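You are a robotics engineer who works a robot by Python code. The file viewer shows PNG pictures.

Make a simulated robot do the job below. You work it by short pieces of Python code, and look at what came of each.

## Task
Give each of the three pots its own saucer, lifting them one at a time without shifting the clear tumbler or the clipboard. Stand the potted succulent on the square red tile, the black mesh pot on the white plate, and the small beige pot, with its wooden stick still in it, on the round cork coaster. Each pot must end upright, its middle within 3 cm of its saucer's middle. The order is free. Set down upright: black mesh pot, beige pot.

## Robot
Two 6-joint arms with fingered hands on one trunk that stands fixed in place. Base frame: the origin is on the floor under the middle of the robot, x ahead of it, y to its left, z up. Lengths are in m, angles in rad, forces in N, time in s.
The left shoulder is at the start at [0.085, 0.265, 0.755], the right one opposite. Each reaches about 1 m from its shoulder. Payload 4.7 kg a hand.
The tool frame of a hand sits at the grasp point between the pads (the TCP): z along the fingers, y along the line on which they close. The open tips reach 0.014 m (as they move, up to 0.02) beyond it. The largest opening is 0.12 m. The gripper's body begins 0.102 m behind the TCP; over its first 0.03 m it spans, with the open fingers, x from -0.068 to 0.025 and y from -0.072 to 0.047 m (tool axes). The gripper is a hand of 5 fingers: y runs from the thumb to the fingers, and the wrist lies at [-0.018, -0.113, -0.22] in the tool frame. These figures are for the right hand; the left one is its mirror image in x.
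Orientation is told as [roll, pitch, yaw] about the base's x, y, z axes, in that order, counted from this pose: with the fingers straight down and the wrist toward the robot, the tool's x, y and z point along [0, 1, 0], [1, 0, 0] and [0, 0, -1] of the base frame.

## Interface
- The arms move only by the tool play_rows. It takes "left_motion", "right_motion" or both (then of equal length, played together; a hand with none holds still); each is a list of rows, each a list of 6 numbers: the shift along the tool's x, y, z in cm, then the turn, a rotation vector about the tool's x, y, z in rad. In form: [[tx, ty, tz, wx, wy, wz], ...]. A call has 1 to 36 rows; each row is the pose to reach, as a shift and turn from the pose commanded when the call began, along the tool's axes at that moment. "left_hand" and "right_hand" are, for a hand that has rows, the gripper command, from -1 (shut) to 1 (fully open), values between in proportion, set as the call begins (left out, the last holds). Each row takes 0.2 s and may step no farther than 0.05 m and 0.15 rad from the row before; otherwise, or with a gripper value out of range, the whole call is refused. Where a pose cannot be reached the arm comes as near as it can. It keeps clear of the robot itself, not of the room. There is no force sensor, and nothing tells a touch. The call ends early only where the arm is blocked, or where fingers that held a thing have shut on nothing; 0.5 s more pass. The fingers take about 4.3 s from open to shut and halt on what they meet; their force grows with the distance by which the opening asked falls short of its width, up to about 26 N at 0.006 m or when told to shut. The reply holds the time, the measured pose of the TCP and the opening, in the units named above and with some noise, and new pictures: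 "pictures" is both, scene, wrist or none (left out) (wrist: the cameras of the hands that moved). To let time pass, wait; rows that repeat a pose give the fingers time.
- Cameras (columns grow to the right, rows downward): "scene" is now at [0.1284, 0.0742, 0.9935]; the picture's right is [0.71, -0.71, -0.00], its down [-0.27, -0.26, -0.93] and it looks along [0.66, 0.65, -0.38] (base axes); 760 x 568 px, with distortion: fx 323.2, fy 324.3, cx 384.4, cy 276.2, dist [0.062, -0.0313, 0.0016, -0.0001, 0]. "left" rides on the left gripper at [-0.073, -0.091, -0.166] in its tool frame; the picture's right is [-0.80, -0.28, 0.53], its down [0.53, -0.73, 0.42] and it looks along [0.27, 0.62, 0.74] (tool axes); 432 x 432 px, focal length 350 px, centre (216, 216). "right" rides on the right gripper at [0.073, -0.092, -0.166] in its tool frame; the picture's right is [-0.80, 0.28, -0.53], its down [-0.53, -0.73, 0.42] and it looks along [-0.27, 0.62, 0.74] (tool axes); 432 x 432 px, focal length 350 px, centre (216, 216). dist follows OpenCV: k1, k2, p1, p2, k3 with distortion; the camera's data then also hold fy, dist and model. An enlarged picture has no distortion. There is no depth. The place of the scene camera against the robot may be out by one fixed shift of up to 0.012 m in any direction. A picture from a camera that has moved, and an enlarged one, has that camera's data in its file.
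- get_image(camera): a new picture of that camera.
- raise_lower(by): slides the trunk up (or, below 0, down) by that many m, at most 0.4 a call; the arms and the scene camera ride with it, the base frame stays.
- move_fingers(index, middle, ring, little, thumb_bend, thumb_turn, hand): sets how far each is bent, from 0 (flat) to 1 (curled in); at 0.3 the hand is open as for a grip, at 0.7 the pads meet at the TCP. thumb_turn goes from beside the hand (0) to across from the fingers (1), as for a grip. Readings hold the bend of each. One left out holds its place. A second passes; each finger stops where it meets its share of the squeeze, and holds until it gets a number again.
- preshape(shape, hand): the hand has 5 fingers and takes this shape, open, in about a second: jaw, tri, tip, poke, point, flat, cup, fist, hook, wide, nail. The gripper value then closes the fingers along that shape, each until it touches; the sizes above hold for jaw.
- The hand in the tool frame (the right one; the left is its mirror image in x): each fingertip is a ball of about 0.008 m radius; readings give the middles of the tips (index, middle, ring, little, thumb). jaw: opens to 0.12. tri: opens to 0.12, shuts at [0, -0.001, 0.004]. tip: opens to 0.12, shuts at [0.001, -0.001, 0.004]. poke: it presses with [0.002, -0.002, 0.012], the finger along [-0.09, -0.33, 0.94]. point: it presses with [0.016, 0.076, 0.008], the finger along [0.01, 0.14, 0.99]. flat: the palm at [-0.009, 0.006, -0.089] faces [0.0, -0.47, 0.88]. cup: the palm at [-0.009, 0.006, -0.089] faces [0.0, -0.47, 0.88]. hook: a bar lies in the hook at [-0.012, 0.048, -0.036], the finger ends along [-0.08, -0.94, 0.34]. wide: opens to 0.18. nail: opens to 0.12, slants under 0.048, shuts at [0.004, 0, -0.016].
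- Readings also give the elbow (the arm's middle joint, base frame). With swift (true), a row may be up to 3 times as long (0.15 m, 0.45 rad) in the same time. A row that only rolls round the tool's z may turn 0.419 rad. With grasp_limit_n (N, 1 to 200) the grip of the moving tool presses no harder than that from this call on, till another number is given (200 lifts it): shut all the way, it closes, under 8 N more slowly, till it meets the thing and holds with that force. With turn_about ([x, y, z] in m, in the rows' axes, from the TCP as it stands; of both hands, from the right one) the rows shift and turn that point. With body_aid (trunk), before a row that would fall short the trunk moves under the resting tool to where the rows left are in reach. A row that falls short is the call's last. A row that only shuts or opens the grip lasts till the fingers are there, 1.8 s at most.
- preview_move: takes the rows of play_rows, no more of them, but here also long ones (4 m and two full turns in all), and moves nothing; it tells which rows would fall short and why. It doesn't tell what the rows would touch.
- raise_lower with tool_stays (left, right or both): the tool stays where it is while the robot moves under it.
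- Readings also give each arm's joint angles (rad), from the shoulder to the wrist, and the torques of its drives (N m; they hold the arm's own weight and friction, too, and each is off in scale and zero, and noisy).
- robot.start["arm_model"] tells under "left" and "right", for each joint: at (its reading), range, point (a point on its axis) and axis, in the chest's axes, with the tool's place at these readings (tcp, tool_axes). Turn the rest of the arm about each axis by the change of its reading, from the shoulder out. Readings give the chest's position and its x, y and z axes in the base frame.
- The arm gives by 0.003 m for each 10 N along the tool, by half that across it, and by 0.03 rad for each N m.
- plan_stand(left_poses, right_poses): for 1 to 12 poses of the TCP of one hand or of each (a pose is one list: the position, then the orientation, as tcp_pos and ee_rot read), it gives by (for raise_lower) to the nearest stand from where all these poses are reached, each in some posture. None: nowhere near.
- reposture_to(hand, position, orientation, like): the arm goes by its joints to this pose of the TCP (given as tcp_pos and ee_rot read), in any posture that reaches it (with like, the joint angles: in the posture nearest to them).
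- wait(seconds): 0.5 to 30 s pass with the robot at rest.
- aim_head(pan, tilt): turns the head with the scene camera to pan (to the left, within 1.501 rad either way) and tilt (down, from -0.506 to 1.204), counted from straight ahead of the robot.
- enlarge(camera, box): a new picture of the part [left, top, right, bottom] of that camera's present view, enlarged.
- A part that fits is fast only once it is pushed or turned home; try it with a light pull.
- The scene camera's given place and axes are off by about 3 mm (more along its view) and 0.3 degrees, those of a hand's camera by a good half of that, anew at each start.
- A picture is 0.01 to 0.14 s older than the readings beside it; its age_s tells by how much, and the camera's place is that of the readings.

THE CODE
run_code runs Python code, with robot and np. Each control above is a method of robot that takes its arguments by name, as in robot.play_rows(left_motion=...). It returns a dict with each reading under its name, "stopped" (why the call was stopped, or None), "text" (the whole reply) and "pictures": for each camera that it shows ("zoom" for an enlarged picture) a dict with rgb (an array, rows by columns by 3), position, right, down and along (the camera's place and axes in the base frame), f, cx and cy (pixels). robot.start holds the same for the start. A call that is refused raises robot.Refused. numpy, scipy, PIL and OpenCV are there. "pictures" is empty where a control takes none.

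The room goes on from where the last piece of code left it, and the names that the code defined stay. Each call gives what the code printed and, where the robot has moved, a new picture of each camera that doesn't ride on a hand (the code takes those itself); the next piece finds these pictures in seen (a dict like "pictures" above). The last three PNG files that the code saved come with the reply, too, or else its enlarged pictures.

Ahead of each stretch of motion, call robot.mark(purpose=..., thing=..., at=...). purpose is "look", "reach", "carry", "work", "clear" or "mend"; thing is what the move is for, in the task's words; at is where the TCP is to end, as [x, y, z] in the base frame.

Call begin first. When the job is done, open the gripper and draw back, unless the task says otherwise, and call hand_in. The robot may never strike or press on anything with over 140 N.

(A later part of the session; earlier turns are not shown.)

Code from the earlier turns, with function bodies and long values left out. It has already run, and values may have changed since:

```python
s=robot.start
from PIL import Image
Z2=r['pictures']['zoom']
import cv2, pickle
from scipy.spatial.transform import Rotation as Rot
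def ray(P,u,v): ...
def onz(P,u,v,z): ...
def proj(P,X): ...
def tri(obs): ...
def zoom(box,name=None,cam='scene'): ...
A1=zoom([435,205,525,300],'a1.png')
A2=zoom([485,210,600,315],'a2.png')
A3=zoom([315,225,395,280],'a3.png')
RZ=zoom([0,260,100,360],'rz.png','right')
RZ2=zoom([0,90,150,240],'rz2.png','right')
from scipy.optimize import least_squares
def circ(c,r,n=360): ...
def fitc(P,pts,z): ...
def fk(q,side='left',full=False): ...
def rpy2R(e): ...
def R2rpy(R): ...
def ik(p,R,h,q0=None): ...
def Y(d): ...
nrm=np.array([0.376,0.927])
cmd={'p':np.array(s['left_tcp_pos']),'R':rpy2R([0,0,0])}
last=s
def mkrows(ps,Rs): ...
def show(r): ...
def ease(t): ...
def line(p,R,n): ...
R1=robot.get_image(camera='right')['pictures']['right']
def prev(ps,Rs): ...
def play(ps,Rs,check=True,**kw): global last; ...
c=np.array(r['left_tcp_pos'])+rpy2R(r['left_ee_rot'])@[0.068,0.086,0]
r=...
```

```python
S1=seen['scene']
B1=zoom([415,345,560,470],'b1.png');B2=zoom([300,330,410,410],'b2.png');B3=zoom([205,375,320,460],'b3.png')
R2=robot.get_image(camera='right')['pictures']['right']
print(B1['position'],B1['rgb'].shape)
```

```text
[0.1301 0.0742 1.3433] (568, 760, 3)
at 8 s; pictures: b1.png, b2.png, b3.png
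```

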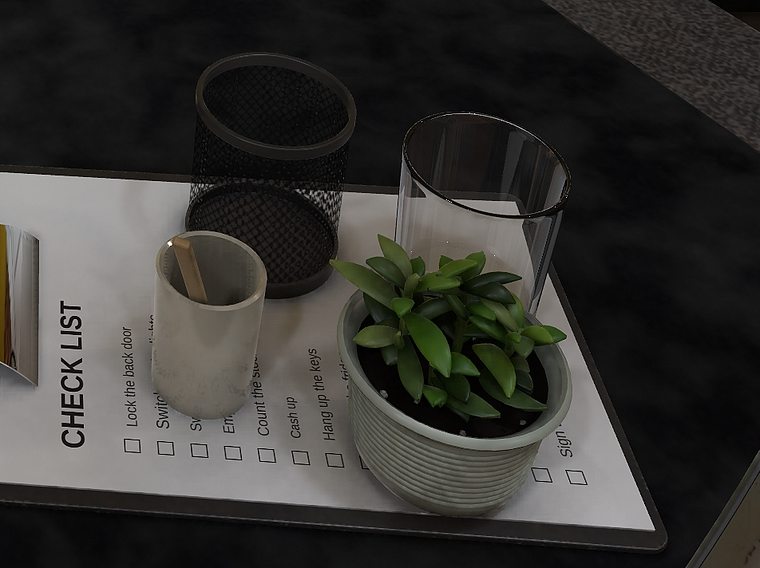

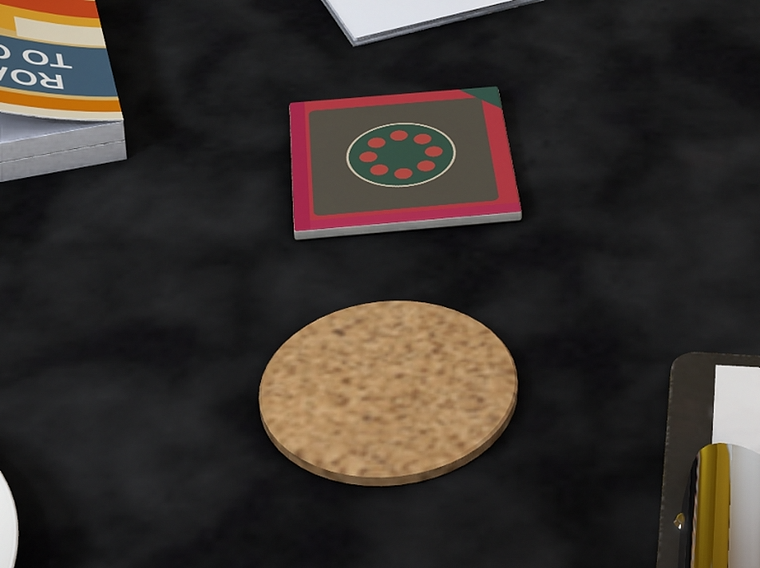

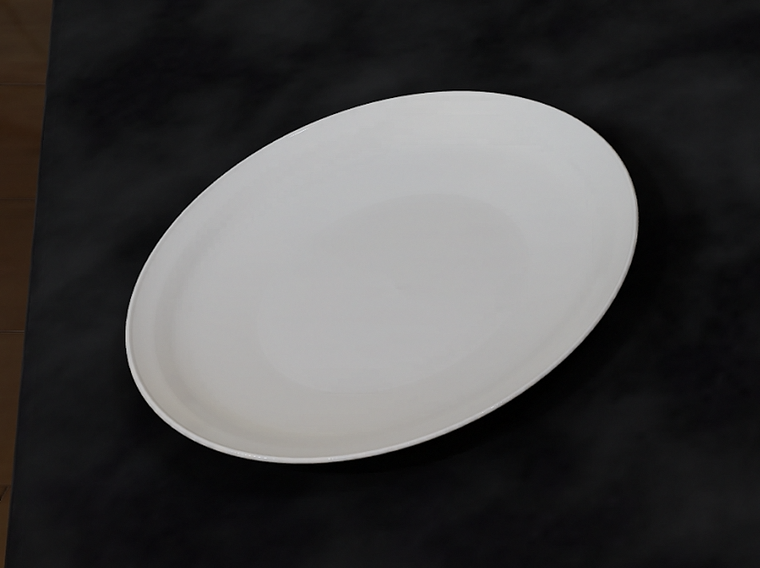

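```python
print('paper corner',tri([(A2,622,518),(B1,654,530)]))
print('box last',tri([(A2,500,478),(B1,577,477.5)]))
print('box first',tri([(A1,168,533),(B1,132,446)]))
print('stick top',tri([(A1,256,96),(B1,182,242)]))
print('stick at rim ray', onz(A1,272,288,0.82))
print('leaf',tri([(A2,140,181),(B1,330,262)]),tri([(A2,498,217),(B1,567,337)]),tri([(A2,366,120),(B1,476,262)]))
print('tile',tri([(A3,377,181),(B2,401,154.5)]),tri([(A3,205,239),(B2,294,231)]),tri([(A3,567,225),(B2,521,211)]),tri([(A3,206,254),(B2,295,239)]))
print('coaster spot',tri([(A3,272,316),(B2,338,332)]))
def fitc2(obs,x0):
    def f(p):
        o=[]
        for P,pts in obs:
            q=proj(P,circ(p[:3],p[3],1441))
            for a in pts:
                a=np.array(a,float);i=np.argmin(np.linalg.norm(q[:-1]-a,axis=1));t=q[i+1]-q[i];t/=np.linalg.norm(t);d=a-q[i];o.append(t[0]*d[1]-t[1]*d[0])
        return o
    r=least_squares(f,x0,diff_step=1e-4,x_scale=0.01);return r.x,np.abs(r.fun).max().round(1)
print('beige top',fitc2([(A1,[(203,263),(380,276),(292,242),(292,295),(240,246),(340,293),(240,287),(345,252)]),(B1,[(154,262),(267,278),(203,231),(218,311),(175,296),(248,246)])],[0.62,0.363,0.82,0.025]))
print('mesh top',fitc2([(A1,[(506,120),(380,83),(300,87),(450,93)]),(B1,[(196,88),(356,115),(258,53),(320,68),(215,63)])],[0.72,0.395,0.846,0.04]))
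print('mesh bot',fitc2([(A1,[(362,417),(400,417),(440,410),(465,397)]),(B1,[(280,298),(310,291),(332,272),(185,222)])],[0.72,0.395,0.75,0.04]))
print('succ top',fitc2([(A2,[(153,260),(505,300),(350,335),(250,320),(440,333),(190,232),(450,255),(185,293)]),(B1,[(337,333),(572,390),(485,451),(400,421),(540,437),(355,380),(355,293),(560,345)])],[0.66,0.265,0.81,0.05]))
print('tumb top',fitc2([(A2,[(230,103),(476,128),(330,86),(400,95),(270,89),(450,108),(400,143),(300,134)]),(B1,[(402,148),(572,185),(460,111),(520,218),(530,132),(440,198)])],[0.76,0.3,0.84,0.04]))
print('coaster',fitc2([(A3,[(141,370),(559,355),(360,292),(350,433),(230,307),(480,305),(230,422),(480,413)]),(B2,[(259,395),(517,380),(395,300),(378,477),(300,328),(480,327),(295,456),(480,444)])],[0.56,0.61,0.75,0.05]))
print('plate',fitc2([(Z2,[(31,380),(333,342),(230,308),(130,414),(130,322),(250,396),(60,404),(300,317)]),(B3,[(125,335),(638,215),(465,91),(295,463),(300,130),(500,408),(180,215),(600,322),(170,425),(580,120)])],[0.35,0.68,0.76,0.085]))
B4=zoom([432,385,472,440],'b4.png');B5=zoom([465,385,545,465],'b5.png')
```

```text
paper corner (array([0.6996, 0.1779, 0.7468]), [0.00043987083051525274, 0.00043987083051526293])
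box last (array([0.7021, 0.2132, 0.7472]), [0.0002960200746075146, 0.00029602007460742704])
box first (array([0.5726, 0.3682, 0.7473]), [0.000435772320630446, 0.00043577232063029414])
stick top (array([0.5719, 0.3502, 0.8807]), [0.00023691559881035637, 0.00023691559881037678])
stick at rim ray [0.5986 0.356  0.82  ]
leaf (array([0.6562, 0.323 , 0.8318]), [0.0002265276273255663, 0.00022652762732538816]) (array([0.6859, 0.2251, 0.8346]), [0.0002945933373573877, 0.0002945933373573023]) (array([0.6728, 0.2633, 0.8596]), [0.0008053633302119221, 0.0008053633302116679])
tile (array([0.6739, 0.7332, 0.7495]), [0.00038104477042045056, 0.0003810447704205772]) (array([0.6054, 0.7238, 0.7492]), [0.000357232799021436, 0.00035723279902161176]) (array([0.6842, 0.6654, 0.7485]), [0.0005886086116090623, 0.0005886086116092963]) (array([0.6056, 0.7238, 0.745 ]), [0.000262390778810645, 0.00026239077881075296])
coaster spot (array([0.5771, 0.6595, 0.7492]), [0.000492264524540886, 0.0004922645245410493])
beige top (array([0.6271, 0.3676, 0.8171, 0.026 ]), np.float64(2.3))
mesh top (array([0.727 , 0.3983, 0.8441, 0.0411]), np.float64(1.4))
mesh bot (array([0.7303, 0.4006, 0.7464, 0.0414]), np.float64(0.4))
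succ top (array([0.6649, 0.2643, 0.8116, 0.0501]), np.float64(3.2))
tumb top (array([0.7646, 0.3   , 0.8385, 0.0399]), np.float64(1.4))
coaster (array([0.5716, 0.6222, 0.7487, 0.05  ]), np.float64(4.7))
plate (array([0.3494, 0.6881, 0.7634, 0.0848]), np.float64(1.8))
at 8 s; pictures: b4.png, b5.png
```

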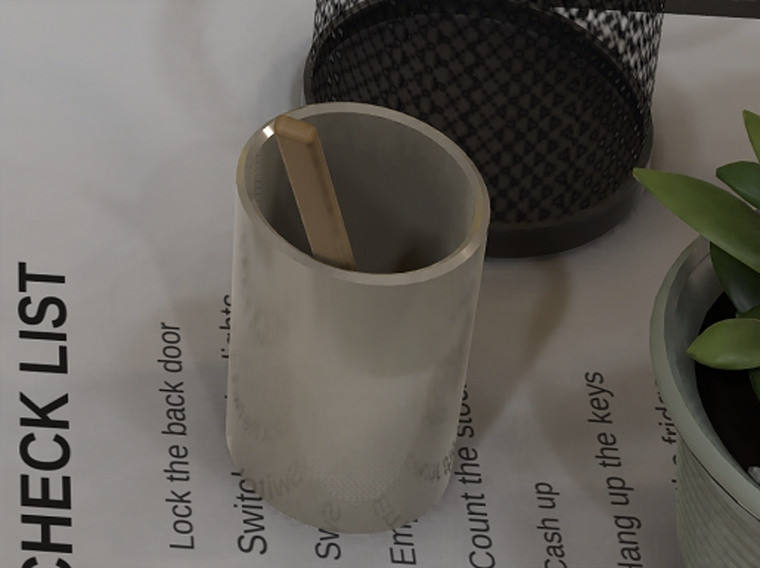

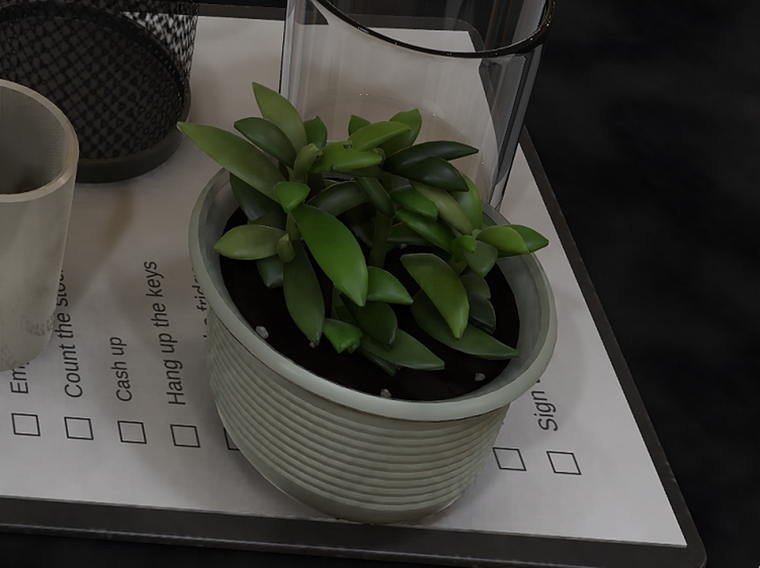

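```python
Image.fromarray(R2['rgb']).resize((864,864),Image.LANCZOS).save('r.png')
print(proj(R2,[[0.6996,0.1779,0.7468],[0.7646,0.3,0.8385]]))
L1=robot.get_image(camera='left')['pictures']['left']
Image.fromarray(L1['rgb']).resize((864,864),Image.LANCZOS).save('l.png')
print(onz(RZ,290,299.5,0.7468),onz(RZ,132.5,211,0.7472), onz(RZ2,85,122,0.747), onz(B1,515,201,0.747))
```

```text
[[ 27.9288 362.6705]
 [-14.3176 278.8848]]
[0.6887 0.1821 0.7468] [0.6906 0.2188 0.7472] [0.8523 0.3244 0.747 ] [0.8601 0.3143 0.747 ]
at 8 s; pictures: r.png, l.png
```

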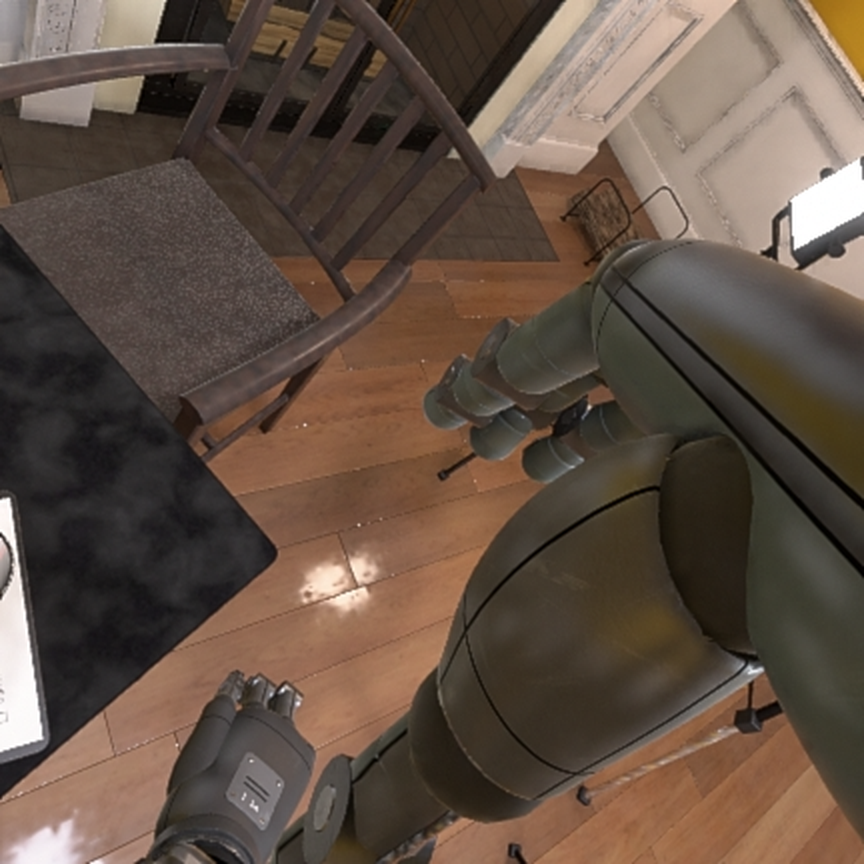

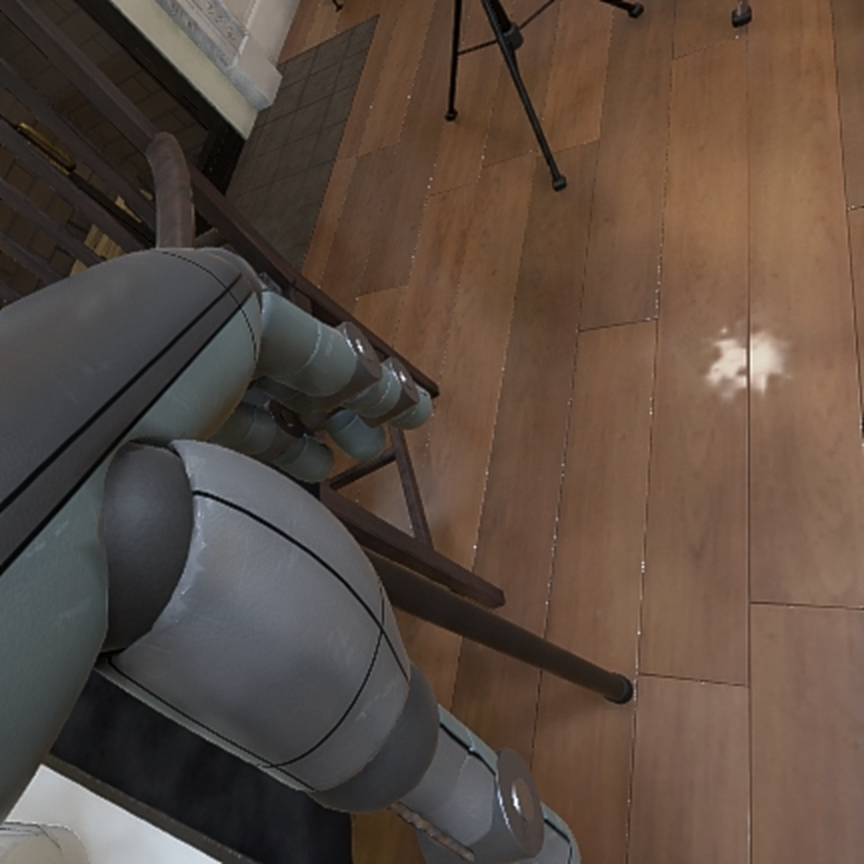

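```python
RZ3=zoom([0,320,72,392],'rz.png','right');LZ=zoom([0,350,80,430],'lz.png','left');RZ4=zoom([0,220,72,292],'rz4.png','right')
```

```text
at 8 s; pictures: rz.png, lz.png, rz4.png
```

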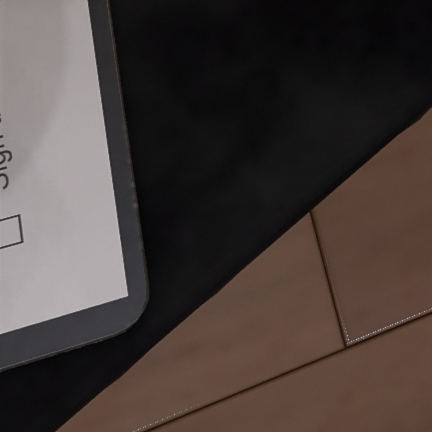

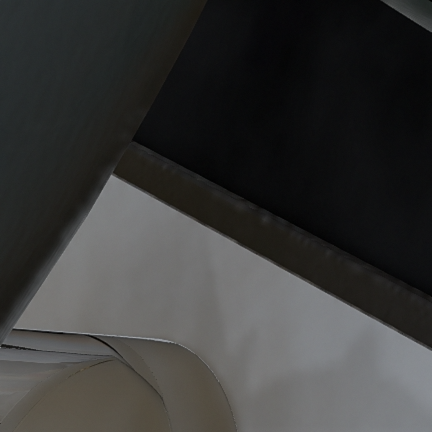

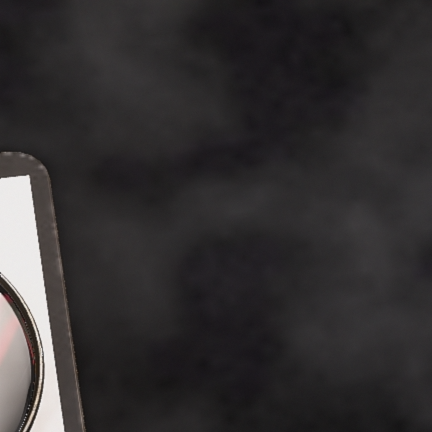

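```python
print(tri([(RZ,290,299.5),(RZ3,128,295.5)]),tri([(RZ2,85,122),(RZ4,29.5,175)]))
for z in (0.742,0.747,0.752):
    a=onz(RZ,290,299.5,z);b=onz(RZ2,85,122,z);a2=onz(RZ3,128,295.5,z);b2=onz(RZ4,29.5,175,z)
    c=onz(LZ,112,175,z);d=onz(LZ,430,350,z)
    t=(b-a)/np.linalg.norm(b-a);n=np.array([-t[1],t[0],0])
    print(z,a,b,np.linalg.norm(b-a),a2,b2,np.linalg.norm(b2-a2),(c-a)@n,(d-a)@n)
print(np.linalg.norm(onz(B1,515,201,0.747)-onz(B1,654,530,0.747)))
```

```text
(array([0.6865, 0.1822, 0.755 ]), [0.0005935877366657233, 0.0005935877366657783]) (array([0.8443, 0.3191, 0.7593]), [0.0015213645639461106, 0.0015213645639462461])
0.742 [0.6898 0.1816 0.742 ] [0.8559 0.3259 0.742 ] 0.219980206307566 [0.6878 0.1811 0.742 ] [0.851  0.3203 0.742 ] 0.21448886885236582 -0.0012583561512393053 0.0001478725352669356
0.747 [0.6886 0.1821 0.747 ] [0.8523 0.3244 0.747 ] 0.2168992510371519 [0.6873 0.1813 0.747 ] [0.8492 0.3196 0.747 ] 0.21297411695369084 -0.003949533872531993 -0.0025721686648129275
0.752 [0.6874 0.1825 0.752 ] [0.8488 0.3228 0.752 ] 0.21381829576673786 [0.6867 0.1815 0.752 ] [0.8475 0.3188 0.752 ] 0.21145936505501595 -0.006640711593824963 -0.005292209864892954
0.21061788260030453
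at 8 s; pictures: none, as the robot has not moved
```

```python
robot.mark(purpose='reach',thing='small beige pot',at=[0.696,0.04,1.08])
r=robot.raise_lower(by=0.26);show(r)
cmd['p']=cmd['p']+[0,0,0.26]
print(cmd['p'])
```

```text
t 11.8 stopped None pos [0.6968, 0.0415, 1.0805] rot [-0.004, 0.0, -0.246] gap 0.1196 bend [0.3, 0.3, 0.3, 0.3, 0.3, 0.97] 
 q [0.759, -0.199, 0.0, 1.763, -0.117, -1.831, 0.0] tau [17.51, -1.13, -0.43, 7.98, -0.02, 1.41, 0.1] chest [0.0059, 0.0014, 1.3576]
[0.695 0.04  0.73 ]
at 12 s; pictures: scene
```

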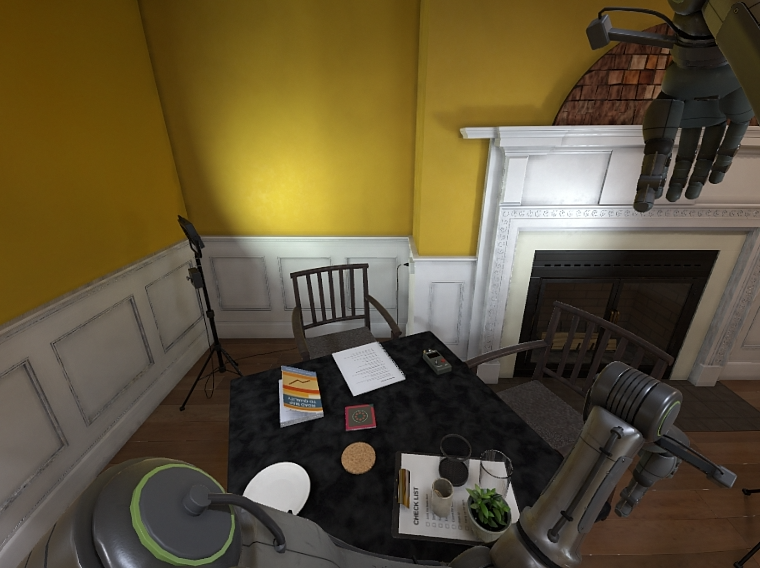

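```python
cmd['p']=np.array([0.6965,0.041,1.0805])
print(robot.preview_move(left_motion=[[0,0,0,0,0,0]])['text'])
print((cmd['p']+np.array(last['left_fingertips'])@cmd['R'].T).round(3))
robot.mark(purpose='look',thing='the three pots',at=[0.696,0.041,1.08])
r=robot.aim_head(pan=0.72,tilt=0.85)
C1=zoom([400,250,540,380],'c1.png')
robot.mark(purpose='reach',thing='small beige pot',at=[0.618,0.371,0.94])
r=robot.preshape(shape='tri',hand='left');print(r['left_fingertips'],r['left_bend'],r['left_finger_gap'])
def bez(pts,R,n,rot=(0,1),e=ease):
    P=np.array([cmd['p'],*pts],float)
    def B(t):
        Q=P.copy()
        while len(Q)>1: Q=Q[:-1]*(1-t)+Q[1:]*t
        return Q[0]
    tt=np.linspace(0,1,400);C=np.array([B(t) for t in tt]);L=np.r_[0,np.cumsum(np.linalg.norm(np.diff(C,axis=0),axis=1))];L/=L[-1]
    rv=Rot.from_matrix(cmd['R'].T@R).as_rotvec();ps=[];Rs=[]
    for i in range(n):
        u=e((i+1)/n);ps.append(B(np.interp(u,L,tt)))
        w=np.clip((u-rot[0])/(rot[1]-rot[0]),0,1)
        if rot!=(0,1): w=ease(w)
        Rs.append(cmd['R']@Rot.from_rotvec(rv*w).as_matrix())
    return ps,Rs
path=bez([[0.70,0.22,1.07],[0.62,0.371,1.03],[0.618,0.371,0.94]],Y(68),16)
print(prev(*path)['text'])
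```

```text
every row is in reach
left fingertips at the last pose, as now bent (base frame): [[0.76, 0.017, 1.077], [0.765, 0.037, 1.076], [0.771, 0.056, 1.081], [0.773, 0.074, 1.103], [0.629, 0.057, 1.078]]
[[0.761 0.018 1.076]
 [0.766 0.037 1.076]
 [0.771 0.057 1.081]
 [0.774 0.075 1.103]
 [0.63  0.058 1.078]]
[[-0.01, 0.0689, 0.0035], [0.0099, 0.0682, 0.0056], [0.0307, -0.0086, -0.0623], [0.0441, -0.0112, -0.0666], [-0.0008, -0.0687, 0.0019]] [0.31, 0.3, 0.93, 0.93, 0.31, 0.97] 0.1185
every row is in reach
left fingertips at the last pose, as now bent (base frame): [[0.652, 0.43, 0.936], [0.633, 0.437, 0.935], [0.586, 0.374, 1.003], [0.572, 0.377, 1.007], [0.591, 0.306, 0.938]]
at 14 s; pictures: scene, c1.png
```

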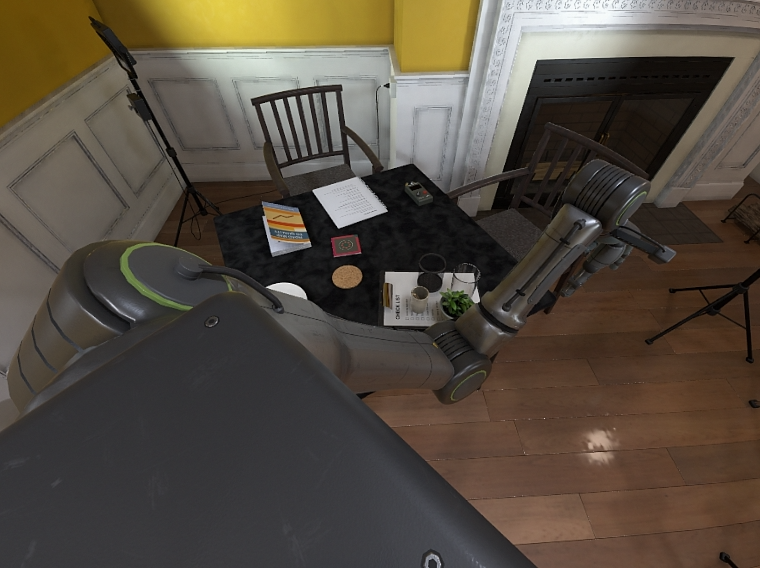

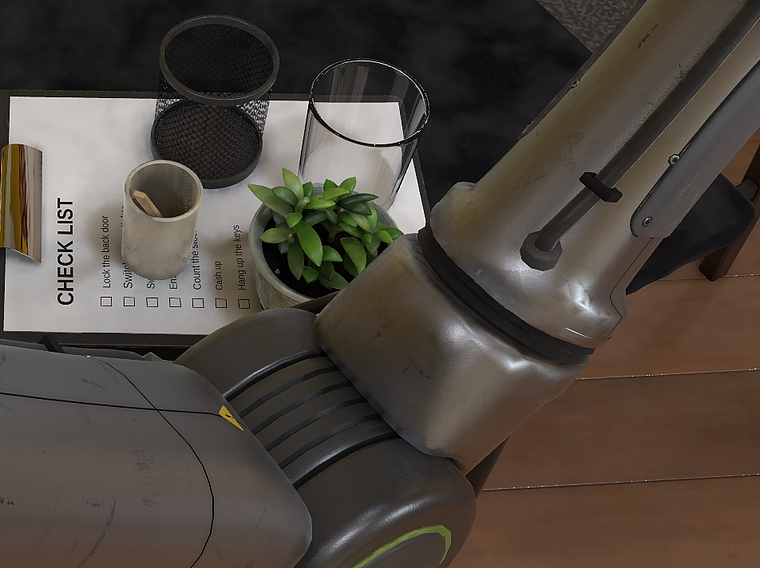

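```python
def G(w): return float(2*w/0.12-1)
def wpic(name='l.png'):
    P=robot.get_image(camera='left')['pictures']['left']
    Image.fromarray(P['rgb']).resize((864,864),Image.LANCZOS).save(name);return P
robot.mark(purpose='reach',thing='small beige pot',at=[0.617,0.372,0.93])
r=play(*bez([[0.70,0.22,1.07],[0.62,0.371,1.03],[0.617,0.372,0.93]],Y(62),16),left_hand=G(0.085))
L2=wpic()
LZ2=zoom([200,200,432,432],'lz.png','left')
print(r['left_fingertips'])
```

```text
t 18.5 stopped None pos [0.6168, 0.3705, 0.9284] rot [0.001, 0.004, 1.078] gap 0.0851 bend [0.41, 0.42, 0.95, 0.96, 0.42, 0.99] 
 q [0.386, 0.161, 0.0, 1.859, -0.438, -1.915, 0.939] tau [13.34, 6.15, -0.4, 8.55, -1.46, 1.0, 0.03] chest [0.0061, 0.0022, 1.3593]
[[-0.0102, 0.0503, 0.0043], [0.0101, 0.051, 0.0057], [0.0304, -0.0079, -0.0664], [0.0434, -0.0096, -0.073], [-0.0011, -0.0523, 0.0027]]
at 19 s; pictures: scene, l.png, lz.png
```

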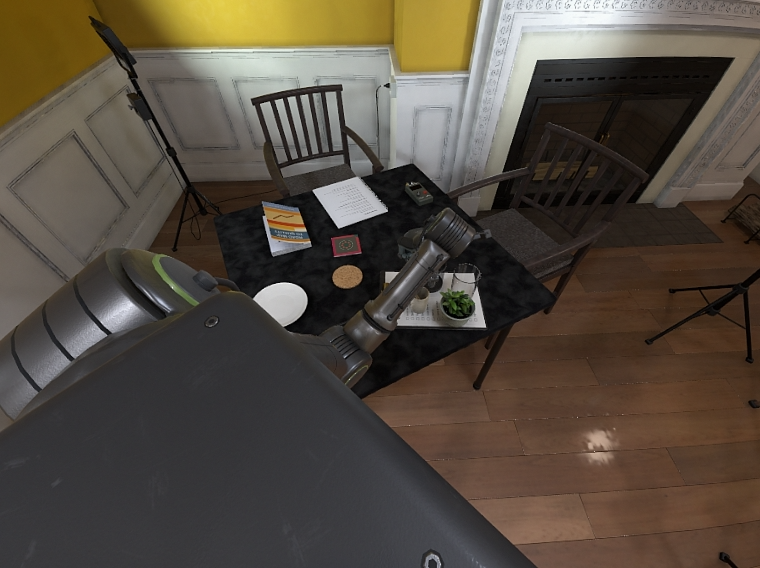

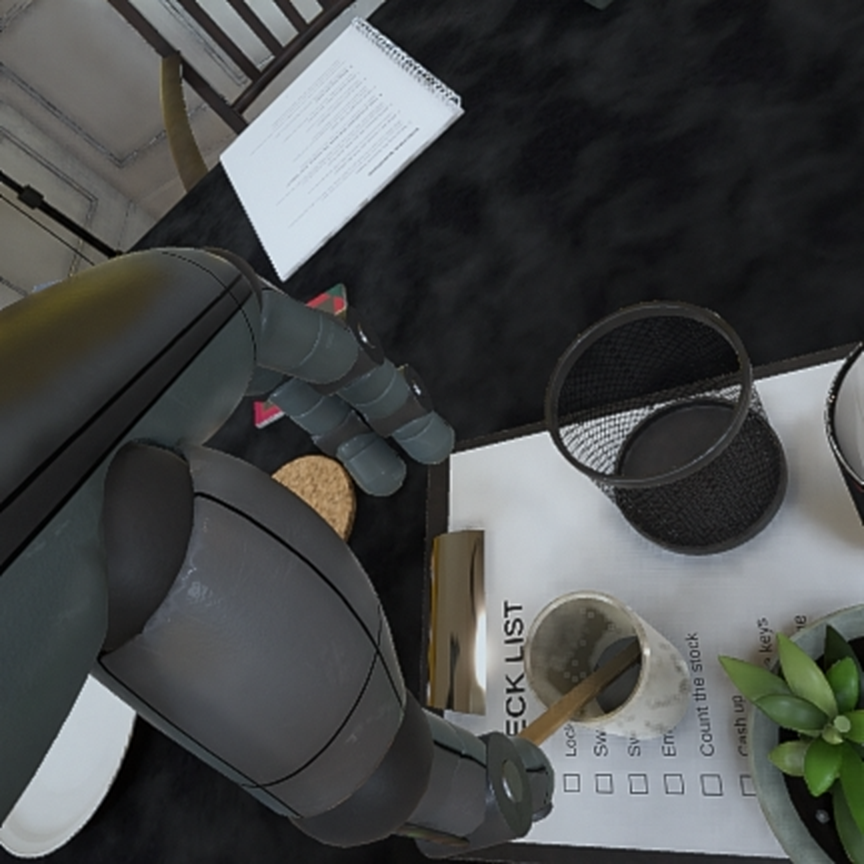

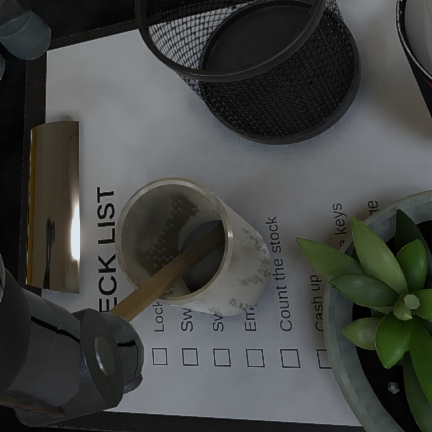

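```python
pairs=[((0.5726,0.3682,0.7473),(571.5,783)),(onz(B1,266.5,455.5,0.7472),(712,784)),((0.6562,0.323,0.8318),(720,657)),(onz(B2,715,365.5,0.747),(450,454)),(onz(B2,499,87,0.749),(343,285)),((0.6054,0.7238,0.749),(256,425))]
def cres(P,c,rad,pts):
    q=proj(P,circ(c,rad,1441));o=[]
    for a in pts:
        a=np.array(a,float);i=np.argmin(np.linalg.norm(q[:-1]-a,axis=1));t=q[i+1]-q[i];t/=np.linalg.norm(t);d=a-q[i];o.append(t[0]*d[1]-t[1]*d[0])
    return o
bp=np.array([(525,655),(652,660),(582,591),(594,726)])/2
mp=np.array([(546,410),(753,378),(665,301),(630,488)])/2
mb=np.array([(788,470),(705,555)])/2
def f(d):
    o=[]
    for X,uv in pairs: o+=list(proj(L2,np.array(X)+d)[0]-np.array(uv)/2)
    o+=cres(L2,np.array([0.6271,0.3676,0.8171])+d,0.026,bp)+cres(L2,np.array([0.728,0.399,0.8441])+d,0.0411,mp)+cres(L2,np.array([0.7303,0.4006,0.748])+d,0.0414,mb)
    return o
rr=least_squares(f,[-0.01,0.004,0.004],diff_step=1e-3);print(rr.x,rr.fun.round(1))
OFF=rr.x
def overlay(P,circs,pts=(),name='o.png',k=2):
    im=np.array(Image.fromarray(P['rgb']).resize((P['rgb'].shape[1]*k,P['rgb'].shape[0]*k),Image.LANCZOS))
    for c,rad in circs:
        cv2.polylines(im,[(proj(P,circ(c,rad))*k*16).astype(np.int32)],False,(255,0,0),1,cv2.LINE_AA,4)
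    for X in pts:
        cv2.circle(im,tuple(int(a) for a in proj(P,X)[0]*k),3,(0,255,255),-1)
    Image.fromarray(im).save(name)
BE=np.array([0.6271,0.3676,0.8171])+OFF;ME=np.array([0.7285,0.3993,0.8441])+OFF;SU=np.array([0.6649,0.2643,0.8116])+OFF;TU=np.array([0.7646,0.3,0.8385])+OFF
CO=np.array([0.5716,0.6222,0.749])+OFF;TI=np.array([0.6739,0.7332,0.7495])+OFF;PL=np.array([0.3494,0.6881,0.7634])+OFF
tips=np.array(last['left_tcp_pos'])+np.array(last['left_fingertips'])@rpy2R(last['left_ee_rot']).T
overlay(L2,[(BE,.026),(ME,.0411),(SU,.05),(TU,.04),(CO,.05),(PL,.085)],list(tips)+[np.array([0.5719,0.3502,0.8807])+OFF])
print(BE,ME,SU,TU,CO,TI,PL)
```

```text
[-0.011   0.0001  0.0061] [ 0.4 -0.3 -0.6  0.5 -0.3  0.8  1.1  0.5  0.8 -1.2  1.1  0.  -0.3  0.5
  0.6 -1.4  0.   1.   0.6  2.  -0.7  1.7]
[0.6161 0.3677 0.8232] [0.7175 0.3994 0.8502] [0.6539 0.2644 0.8177] [0.7536 0.3001 0.8446] [0.5606 0.6223 0.7551] [0.6629 0.7333 0.7556] [0.3384 0.6882 0.7695]
at 19 s; pictures: o.png
```

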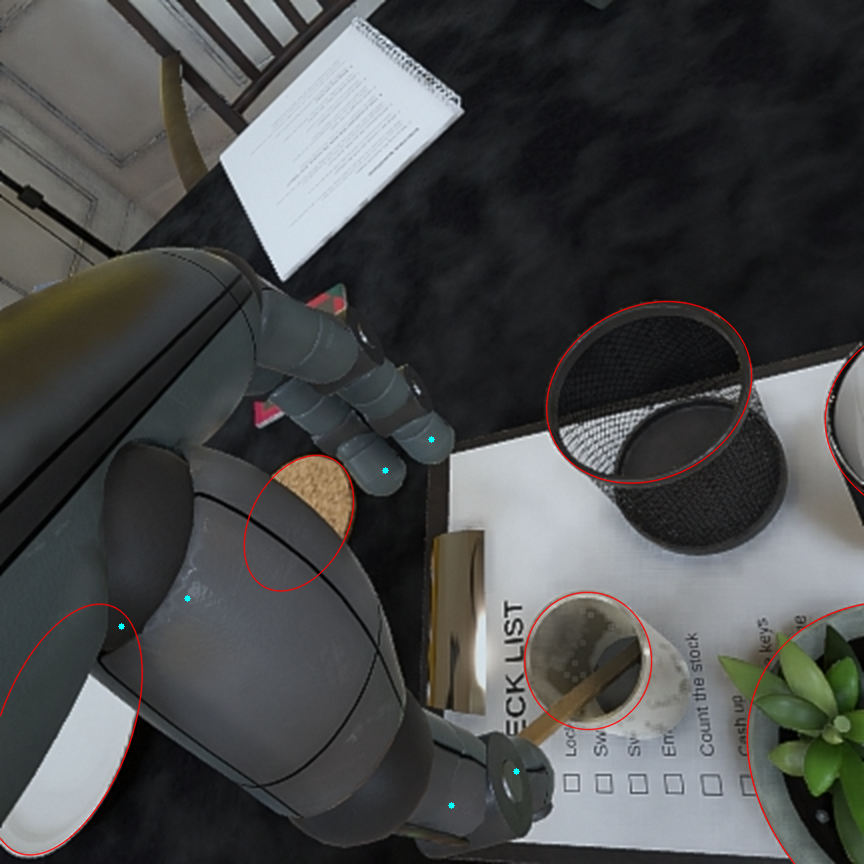

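```python
cmd['p']=cmd['p']+np.array([-0.0003,-0.001,-0.001])
gB=np.array([BE[0]-0.0005,BE[1]+0.001,0.808])
robot.mark(purpose='reach',thing='small beige pot',at=[float(x) for x in gB])
r=play(*line(gB,Y(62),9))
L3=wpic()
D1=zoom([375,240,495,335],'d1.png')
```

```text
t 21.3 stopped None pos [0.6154, 0.3698, 0.8084] rot [0.001, 0.004, 1.078] gap 0.0851 bend [0.41, 0.42, 0.95, 0.96, 0.42, 0.99] 
 q [0.281, 0.101, 0.0, 1.625, -0.473, -1.599, 1.065] tau [12.67, 5.84, -0.26, 9.35, -1.42, 0.65, 0.07] chest [0.0059, 0.0021, 1.3593]
at 21 s; pictures: scene, l.png, d1.png
```

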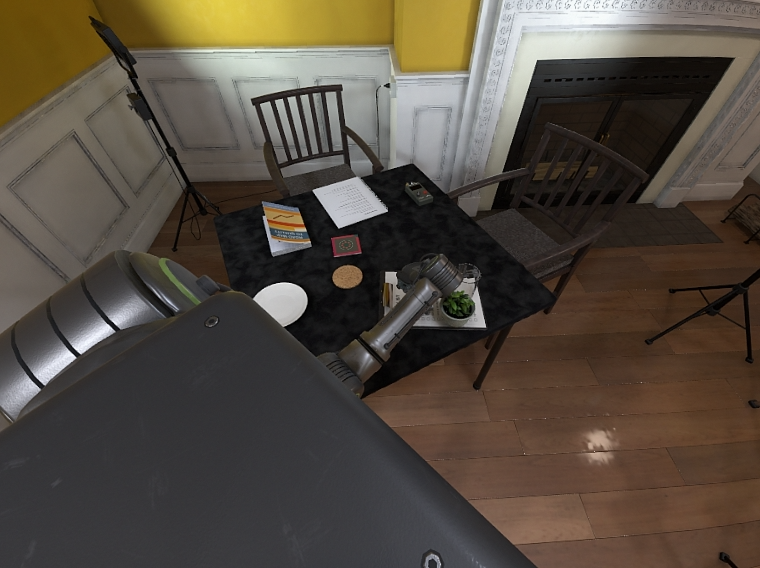

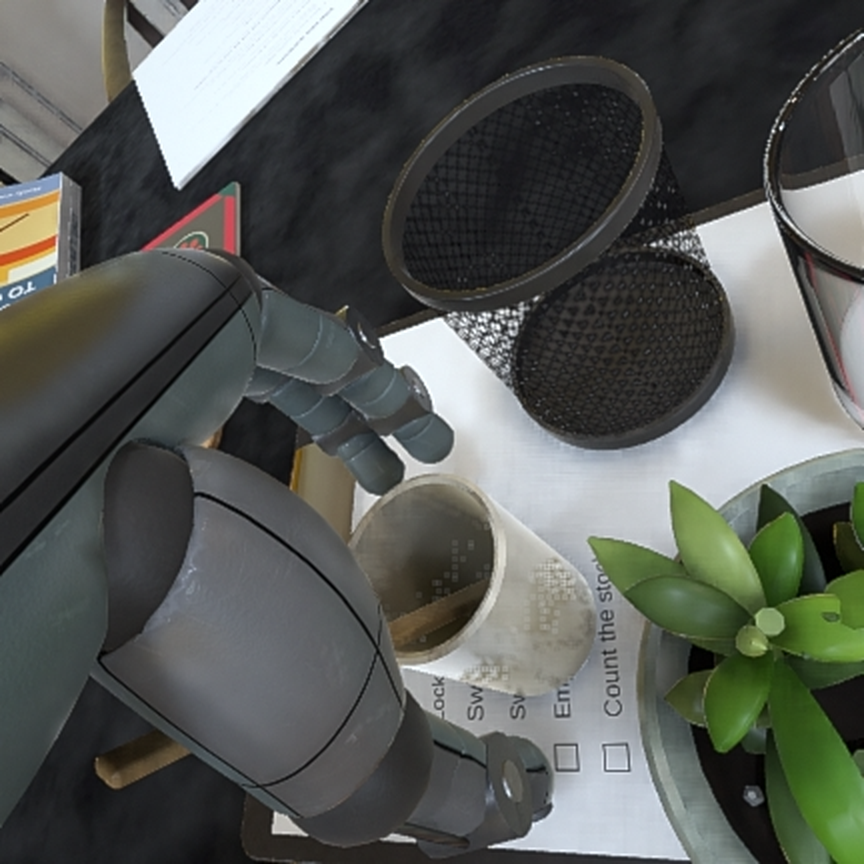

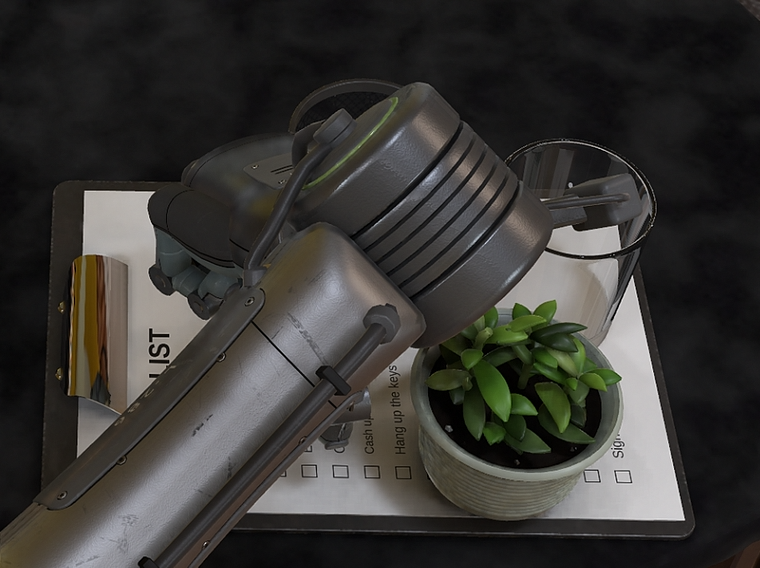

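```python
overlay(L3,[(BE,.026),(ME,.0411),(SU,.05),(TU,.04),(BE-[0,0,0.07],.024)],[np.array([0.5719,0.3502,0.8807])+OFF])
robot.mark(purpose='reach',thing='small beige pot',at=[float(x) for x in gB])
r=play([cmd['p']],[cmd['R']],left_hand=-1,grasp_limit_n=12)
print(r['left_fingertips'])
L4=wpic()
```

```text
t 24.0 stopped None pos [0.6156, 0.3702, 0.8089] rot [0.001, 0.004, 1.078] gap 0.0417 bend [0.56, 0.57, 0.99, 1.0, 0.55, 1.0] 
 q [0.281, 0.101, 0.0, 1.625, -0.473, -1.6, 1.065] tau [12.75, 4.79, -0.3, 9.19, -1.36, 0.69, 0.13] chest [0.0059, 0.0022, 1.3593]
[[-0.0101, 0.029, 0.0045], [0.0103, 0.0277, 0.0048], [0.0298, -0.0078, -0.0723], [0.0432, -0.0075, -0.08], [0.0005, -0.0321, 0.0036]]
at 24 s; pictures: scene, o.png, l.png
```

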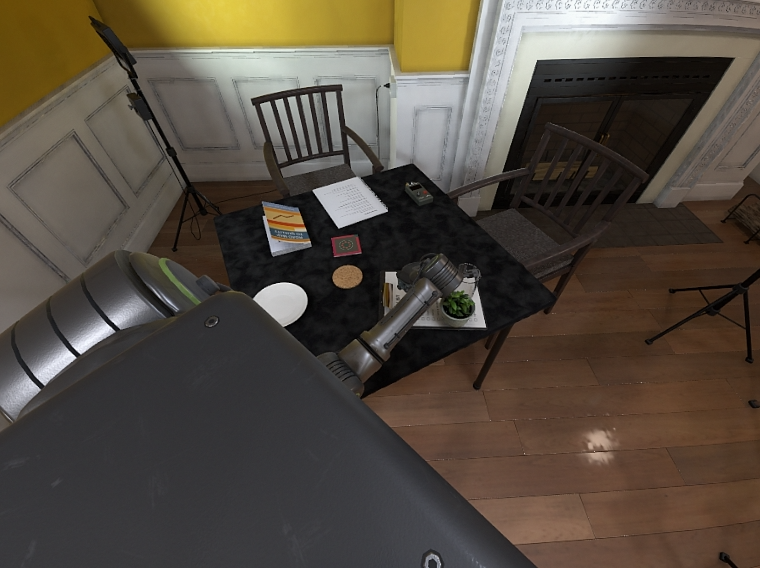

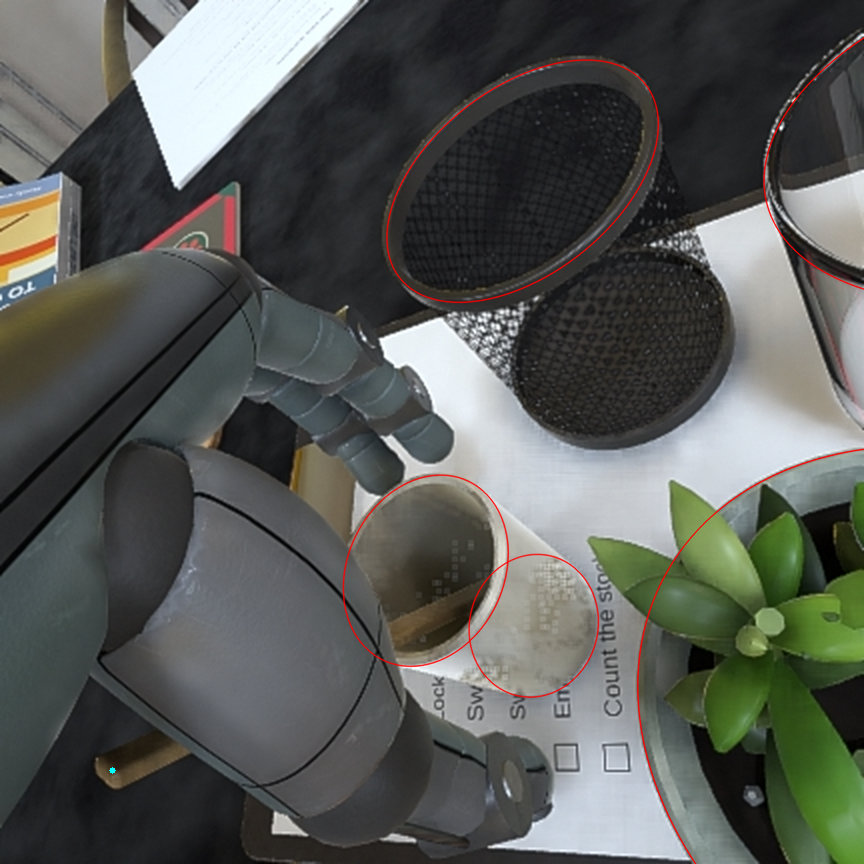

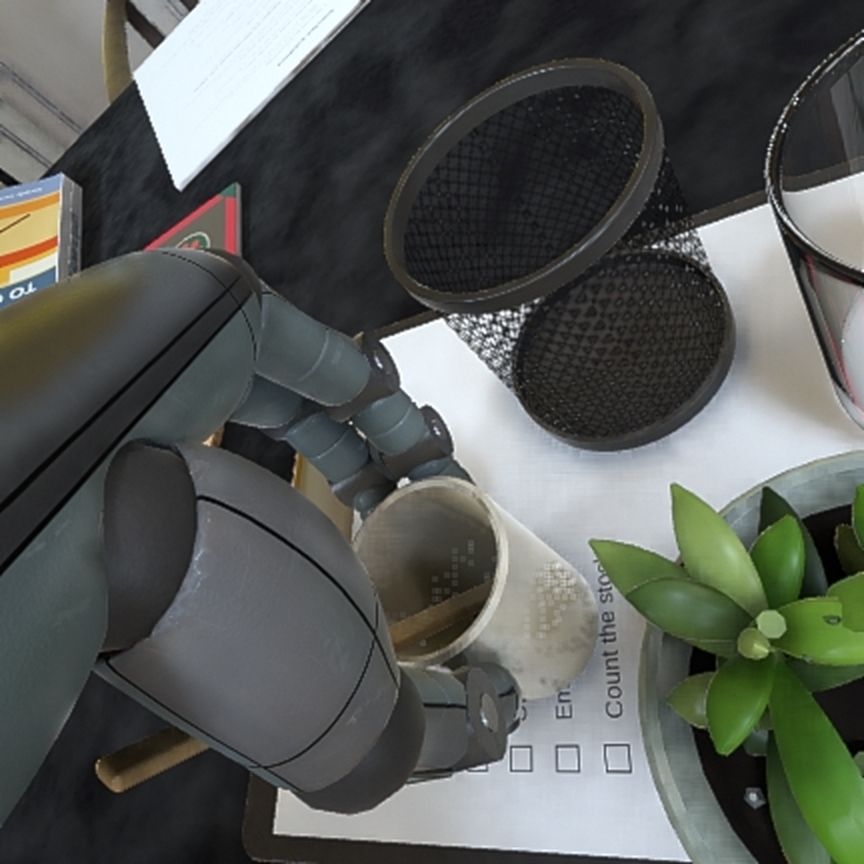

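```python
pB=np.array([CO[0],CO[1]+0.001,0.809])
robot.mark(purpose='carry',thing='small beige pot',at=[float(x) for x in pB])
p0=cmd['p'].copy()
path=bez([p0+[0,0,0.07],p0+[-0.005,0.01,0.11],pB+[0,-0.02,0.11],pB+[0,0,0.07],pB+[0,0,0.015]],Y(62),18)
print(np.array(path[0]).round(3))
r=play(*path)
L5=wpic()
d=np.array(r['left_tcp_pos'])-[0.6156,0.3702,0.8089]
overlay(L5,[(BE+d,.026),(BE+d-[0,0,0.07],.024),(CO,.05)],[np.array([0.5719,0.3502,0.8807])+OFF+d,TI])
```

```text
[[0.616 0.369 0.811]
 [0.616 0.369 0.82 ]
 [0.615 0.37  0.834]
 [0.614 0.375 0.852]
 [0.61  0.388 0.869]
 [0.606 0.408 0.883]
 [0.6   0.433 0.892]
 [0.594 0.461 0.897]
 [0.587 0.489 0.9  ]
 [0.581 0.518 0.899]
 [0.575 0.545 0.895]
 [0.57  0.571 0.889]
 [0.566 0.594 0.879]
 [0.563 0.611 0.866]
 [0.561 0.62  0.85 ]
 [0.561 0.623 0.836]
 [0.561 0.623 0.827]
 [0.561 0.623 0.824]]
t 28.0 stopped None pos [0.5594, 0.6247, 0.8242] rot [0.001, 0.006, 1.078] gap 0.0415 bend [0.56, 0.57, 1.0, 1.0, 0.55, 1.0] 
 q [0.136, 0.66, 0.0, 1.58, 0.084, -1.422, 1.127] tau [10.55, 18.94, -0.51, 7.82, -1.76, 0.84, 0.14] chest [0.0049, 0.0051, 1.358]
at 28 s; pictures: scene, l.png, o.png
```

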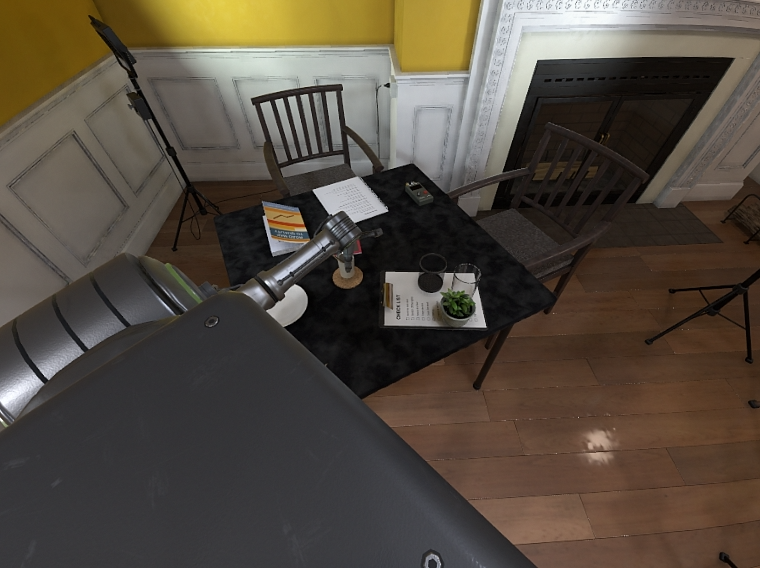

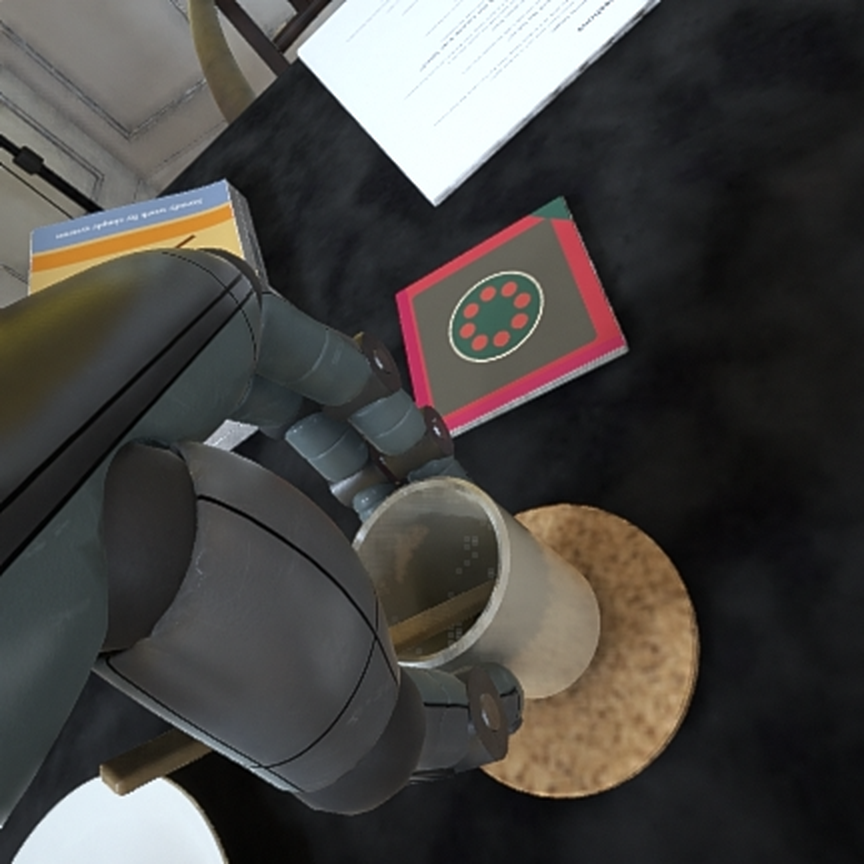

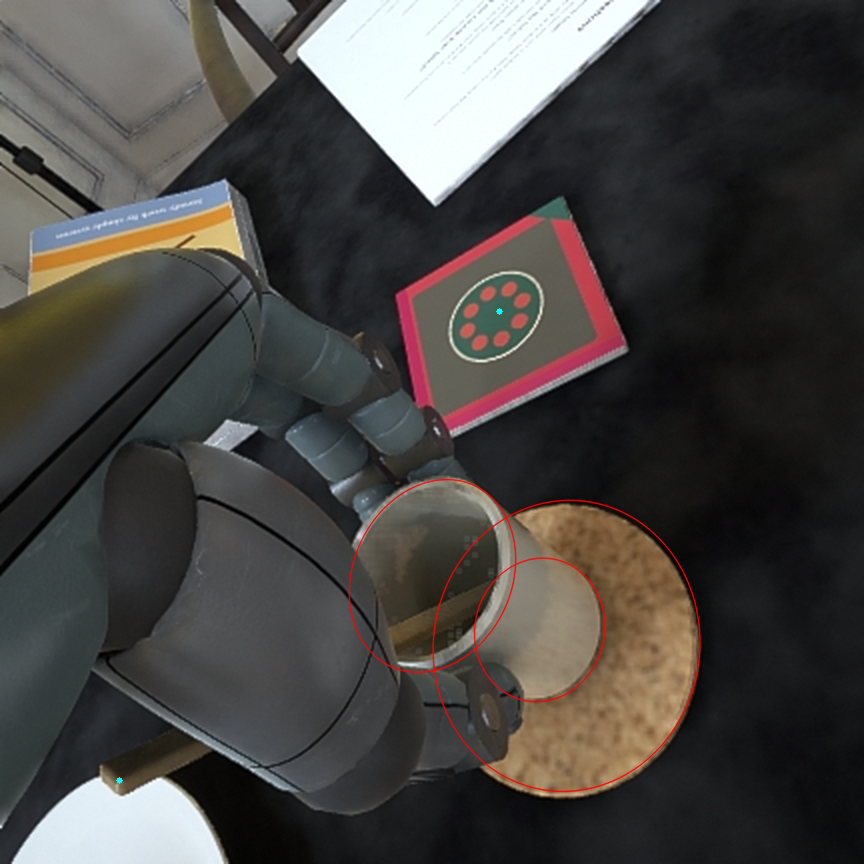

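```python
pB=np.array([0.5605,0.6215,0.809])
robot.mark(purpose='carry',thing='small beige pot',at=[float(x) for x in pB])
r=play(*line(pB,Y(62),4))
L6=wpic('l6.png')
robot.mark(purpose='clear',thing='small beige pot',at=[float(x) for x in pB])
r=play([cmd['p']],[cmd['R']],left_hand=G(0.08))
L7=wpic()
```

```text
t 29.0 stopped None pos [0.5599, 0.6225, 0.8099] rot [0.001, 0.004, 1.078] gap 0.0419 bend [0.56, 0.57, 1.0, 1.0, 0.55, 1.0] 
 q [0.136, 0.637, 0.0, 1.55, 0.059, -1.391, 1.126] tau [9.61, 18.17, -0.06, 7.49, -1.46, 0.78, 0.14] chest [0.005, 0.005, 1.358]
t 31.1 stopped None pos [0.5596, 0.6224, 0.8098] rot [0.001, 0.004, 1.078] gap 0.0802 bend [0.43, 0.43, 0.96, 0.96, 0.43, 0.99] 
 q [0.136, 0.637, 0.0, 1.55, 0.059, -1.391, 1.127] tau [9.68, 18.59, -0.06, 7.72, -1.58, 0.7, 0.15] chest [0.0048, 0.0049, 1.358]
at 31 s; pictures: scene, l6.png, l.png
```

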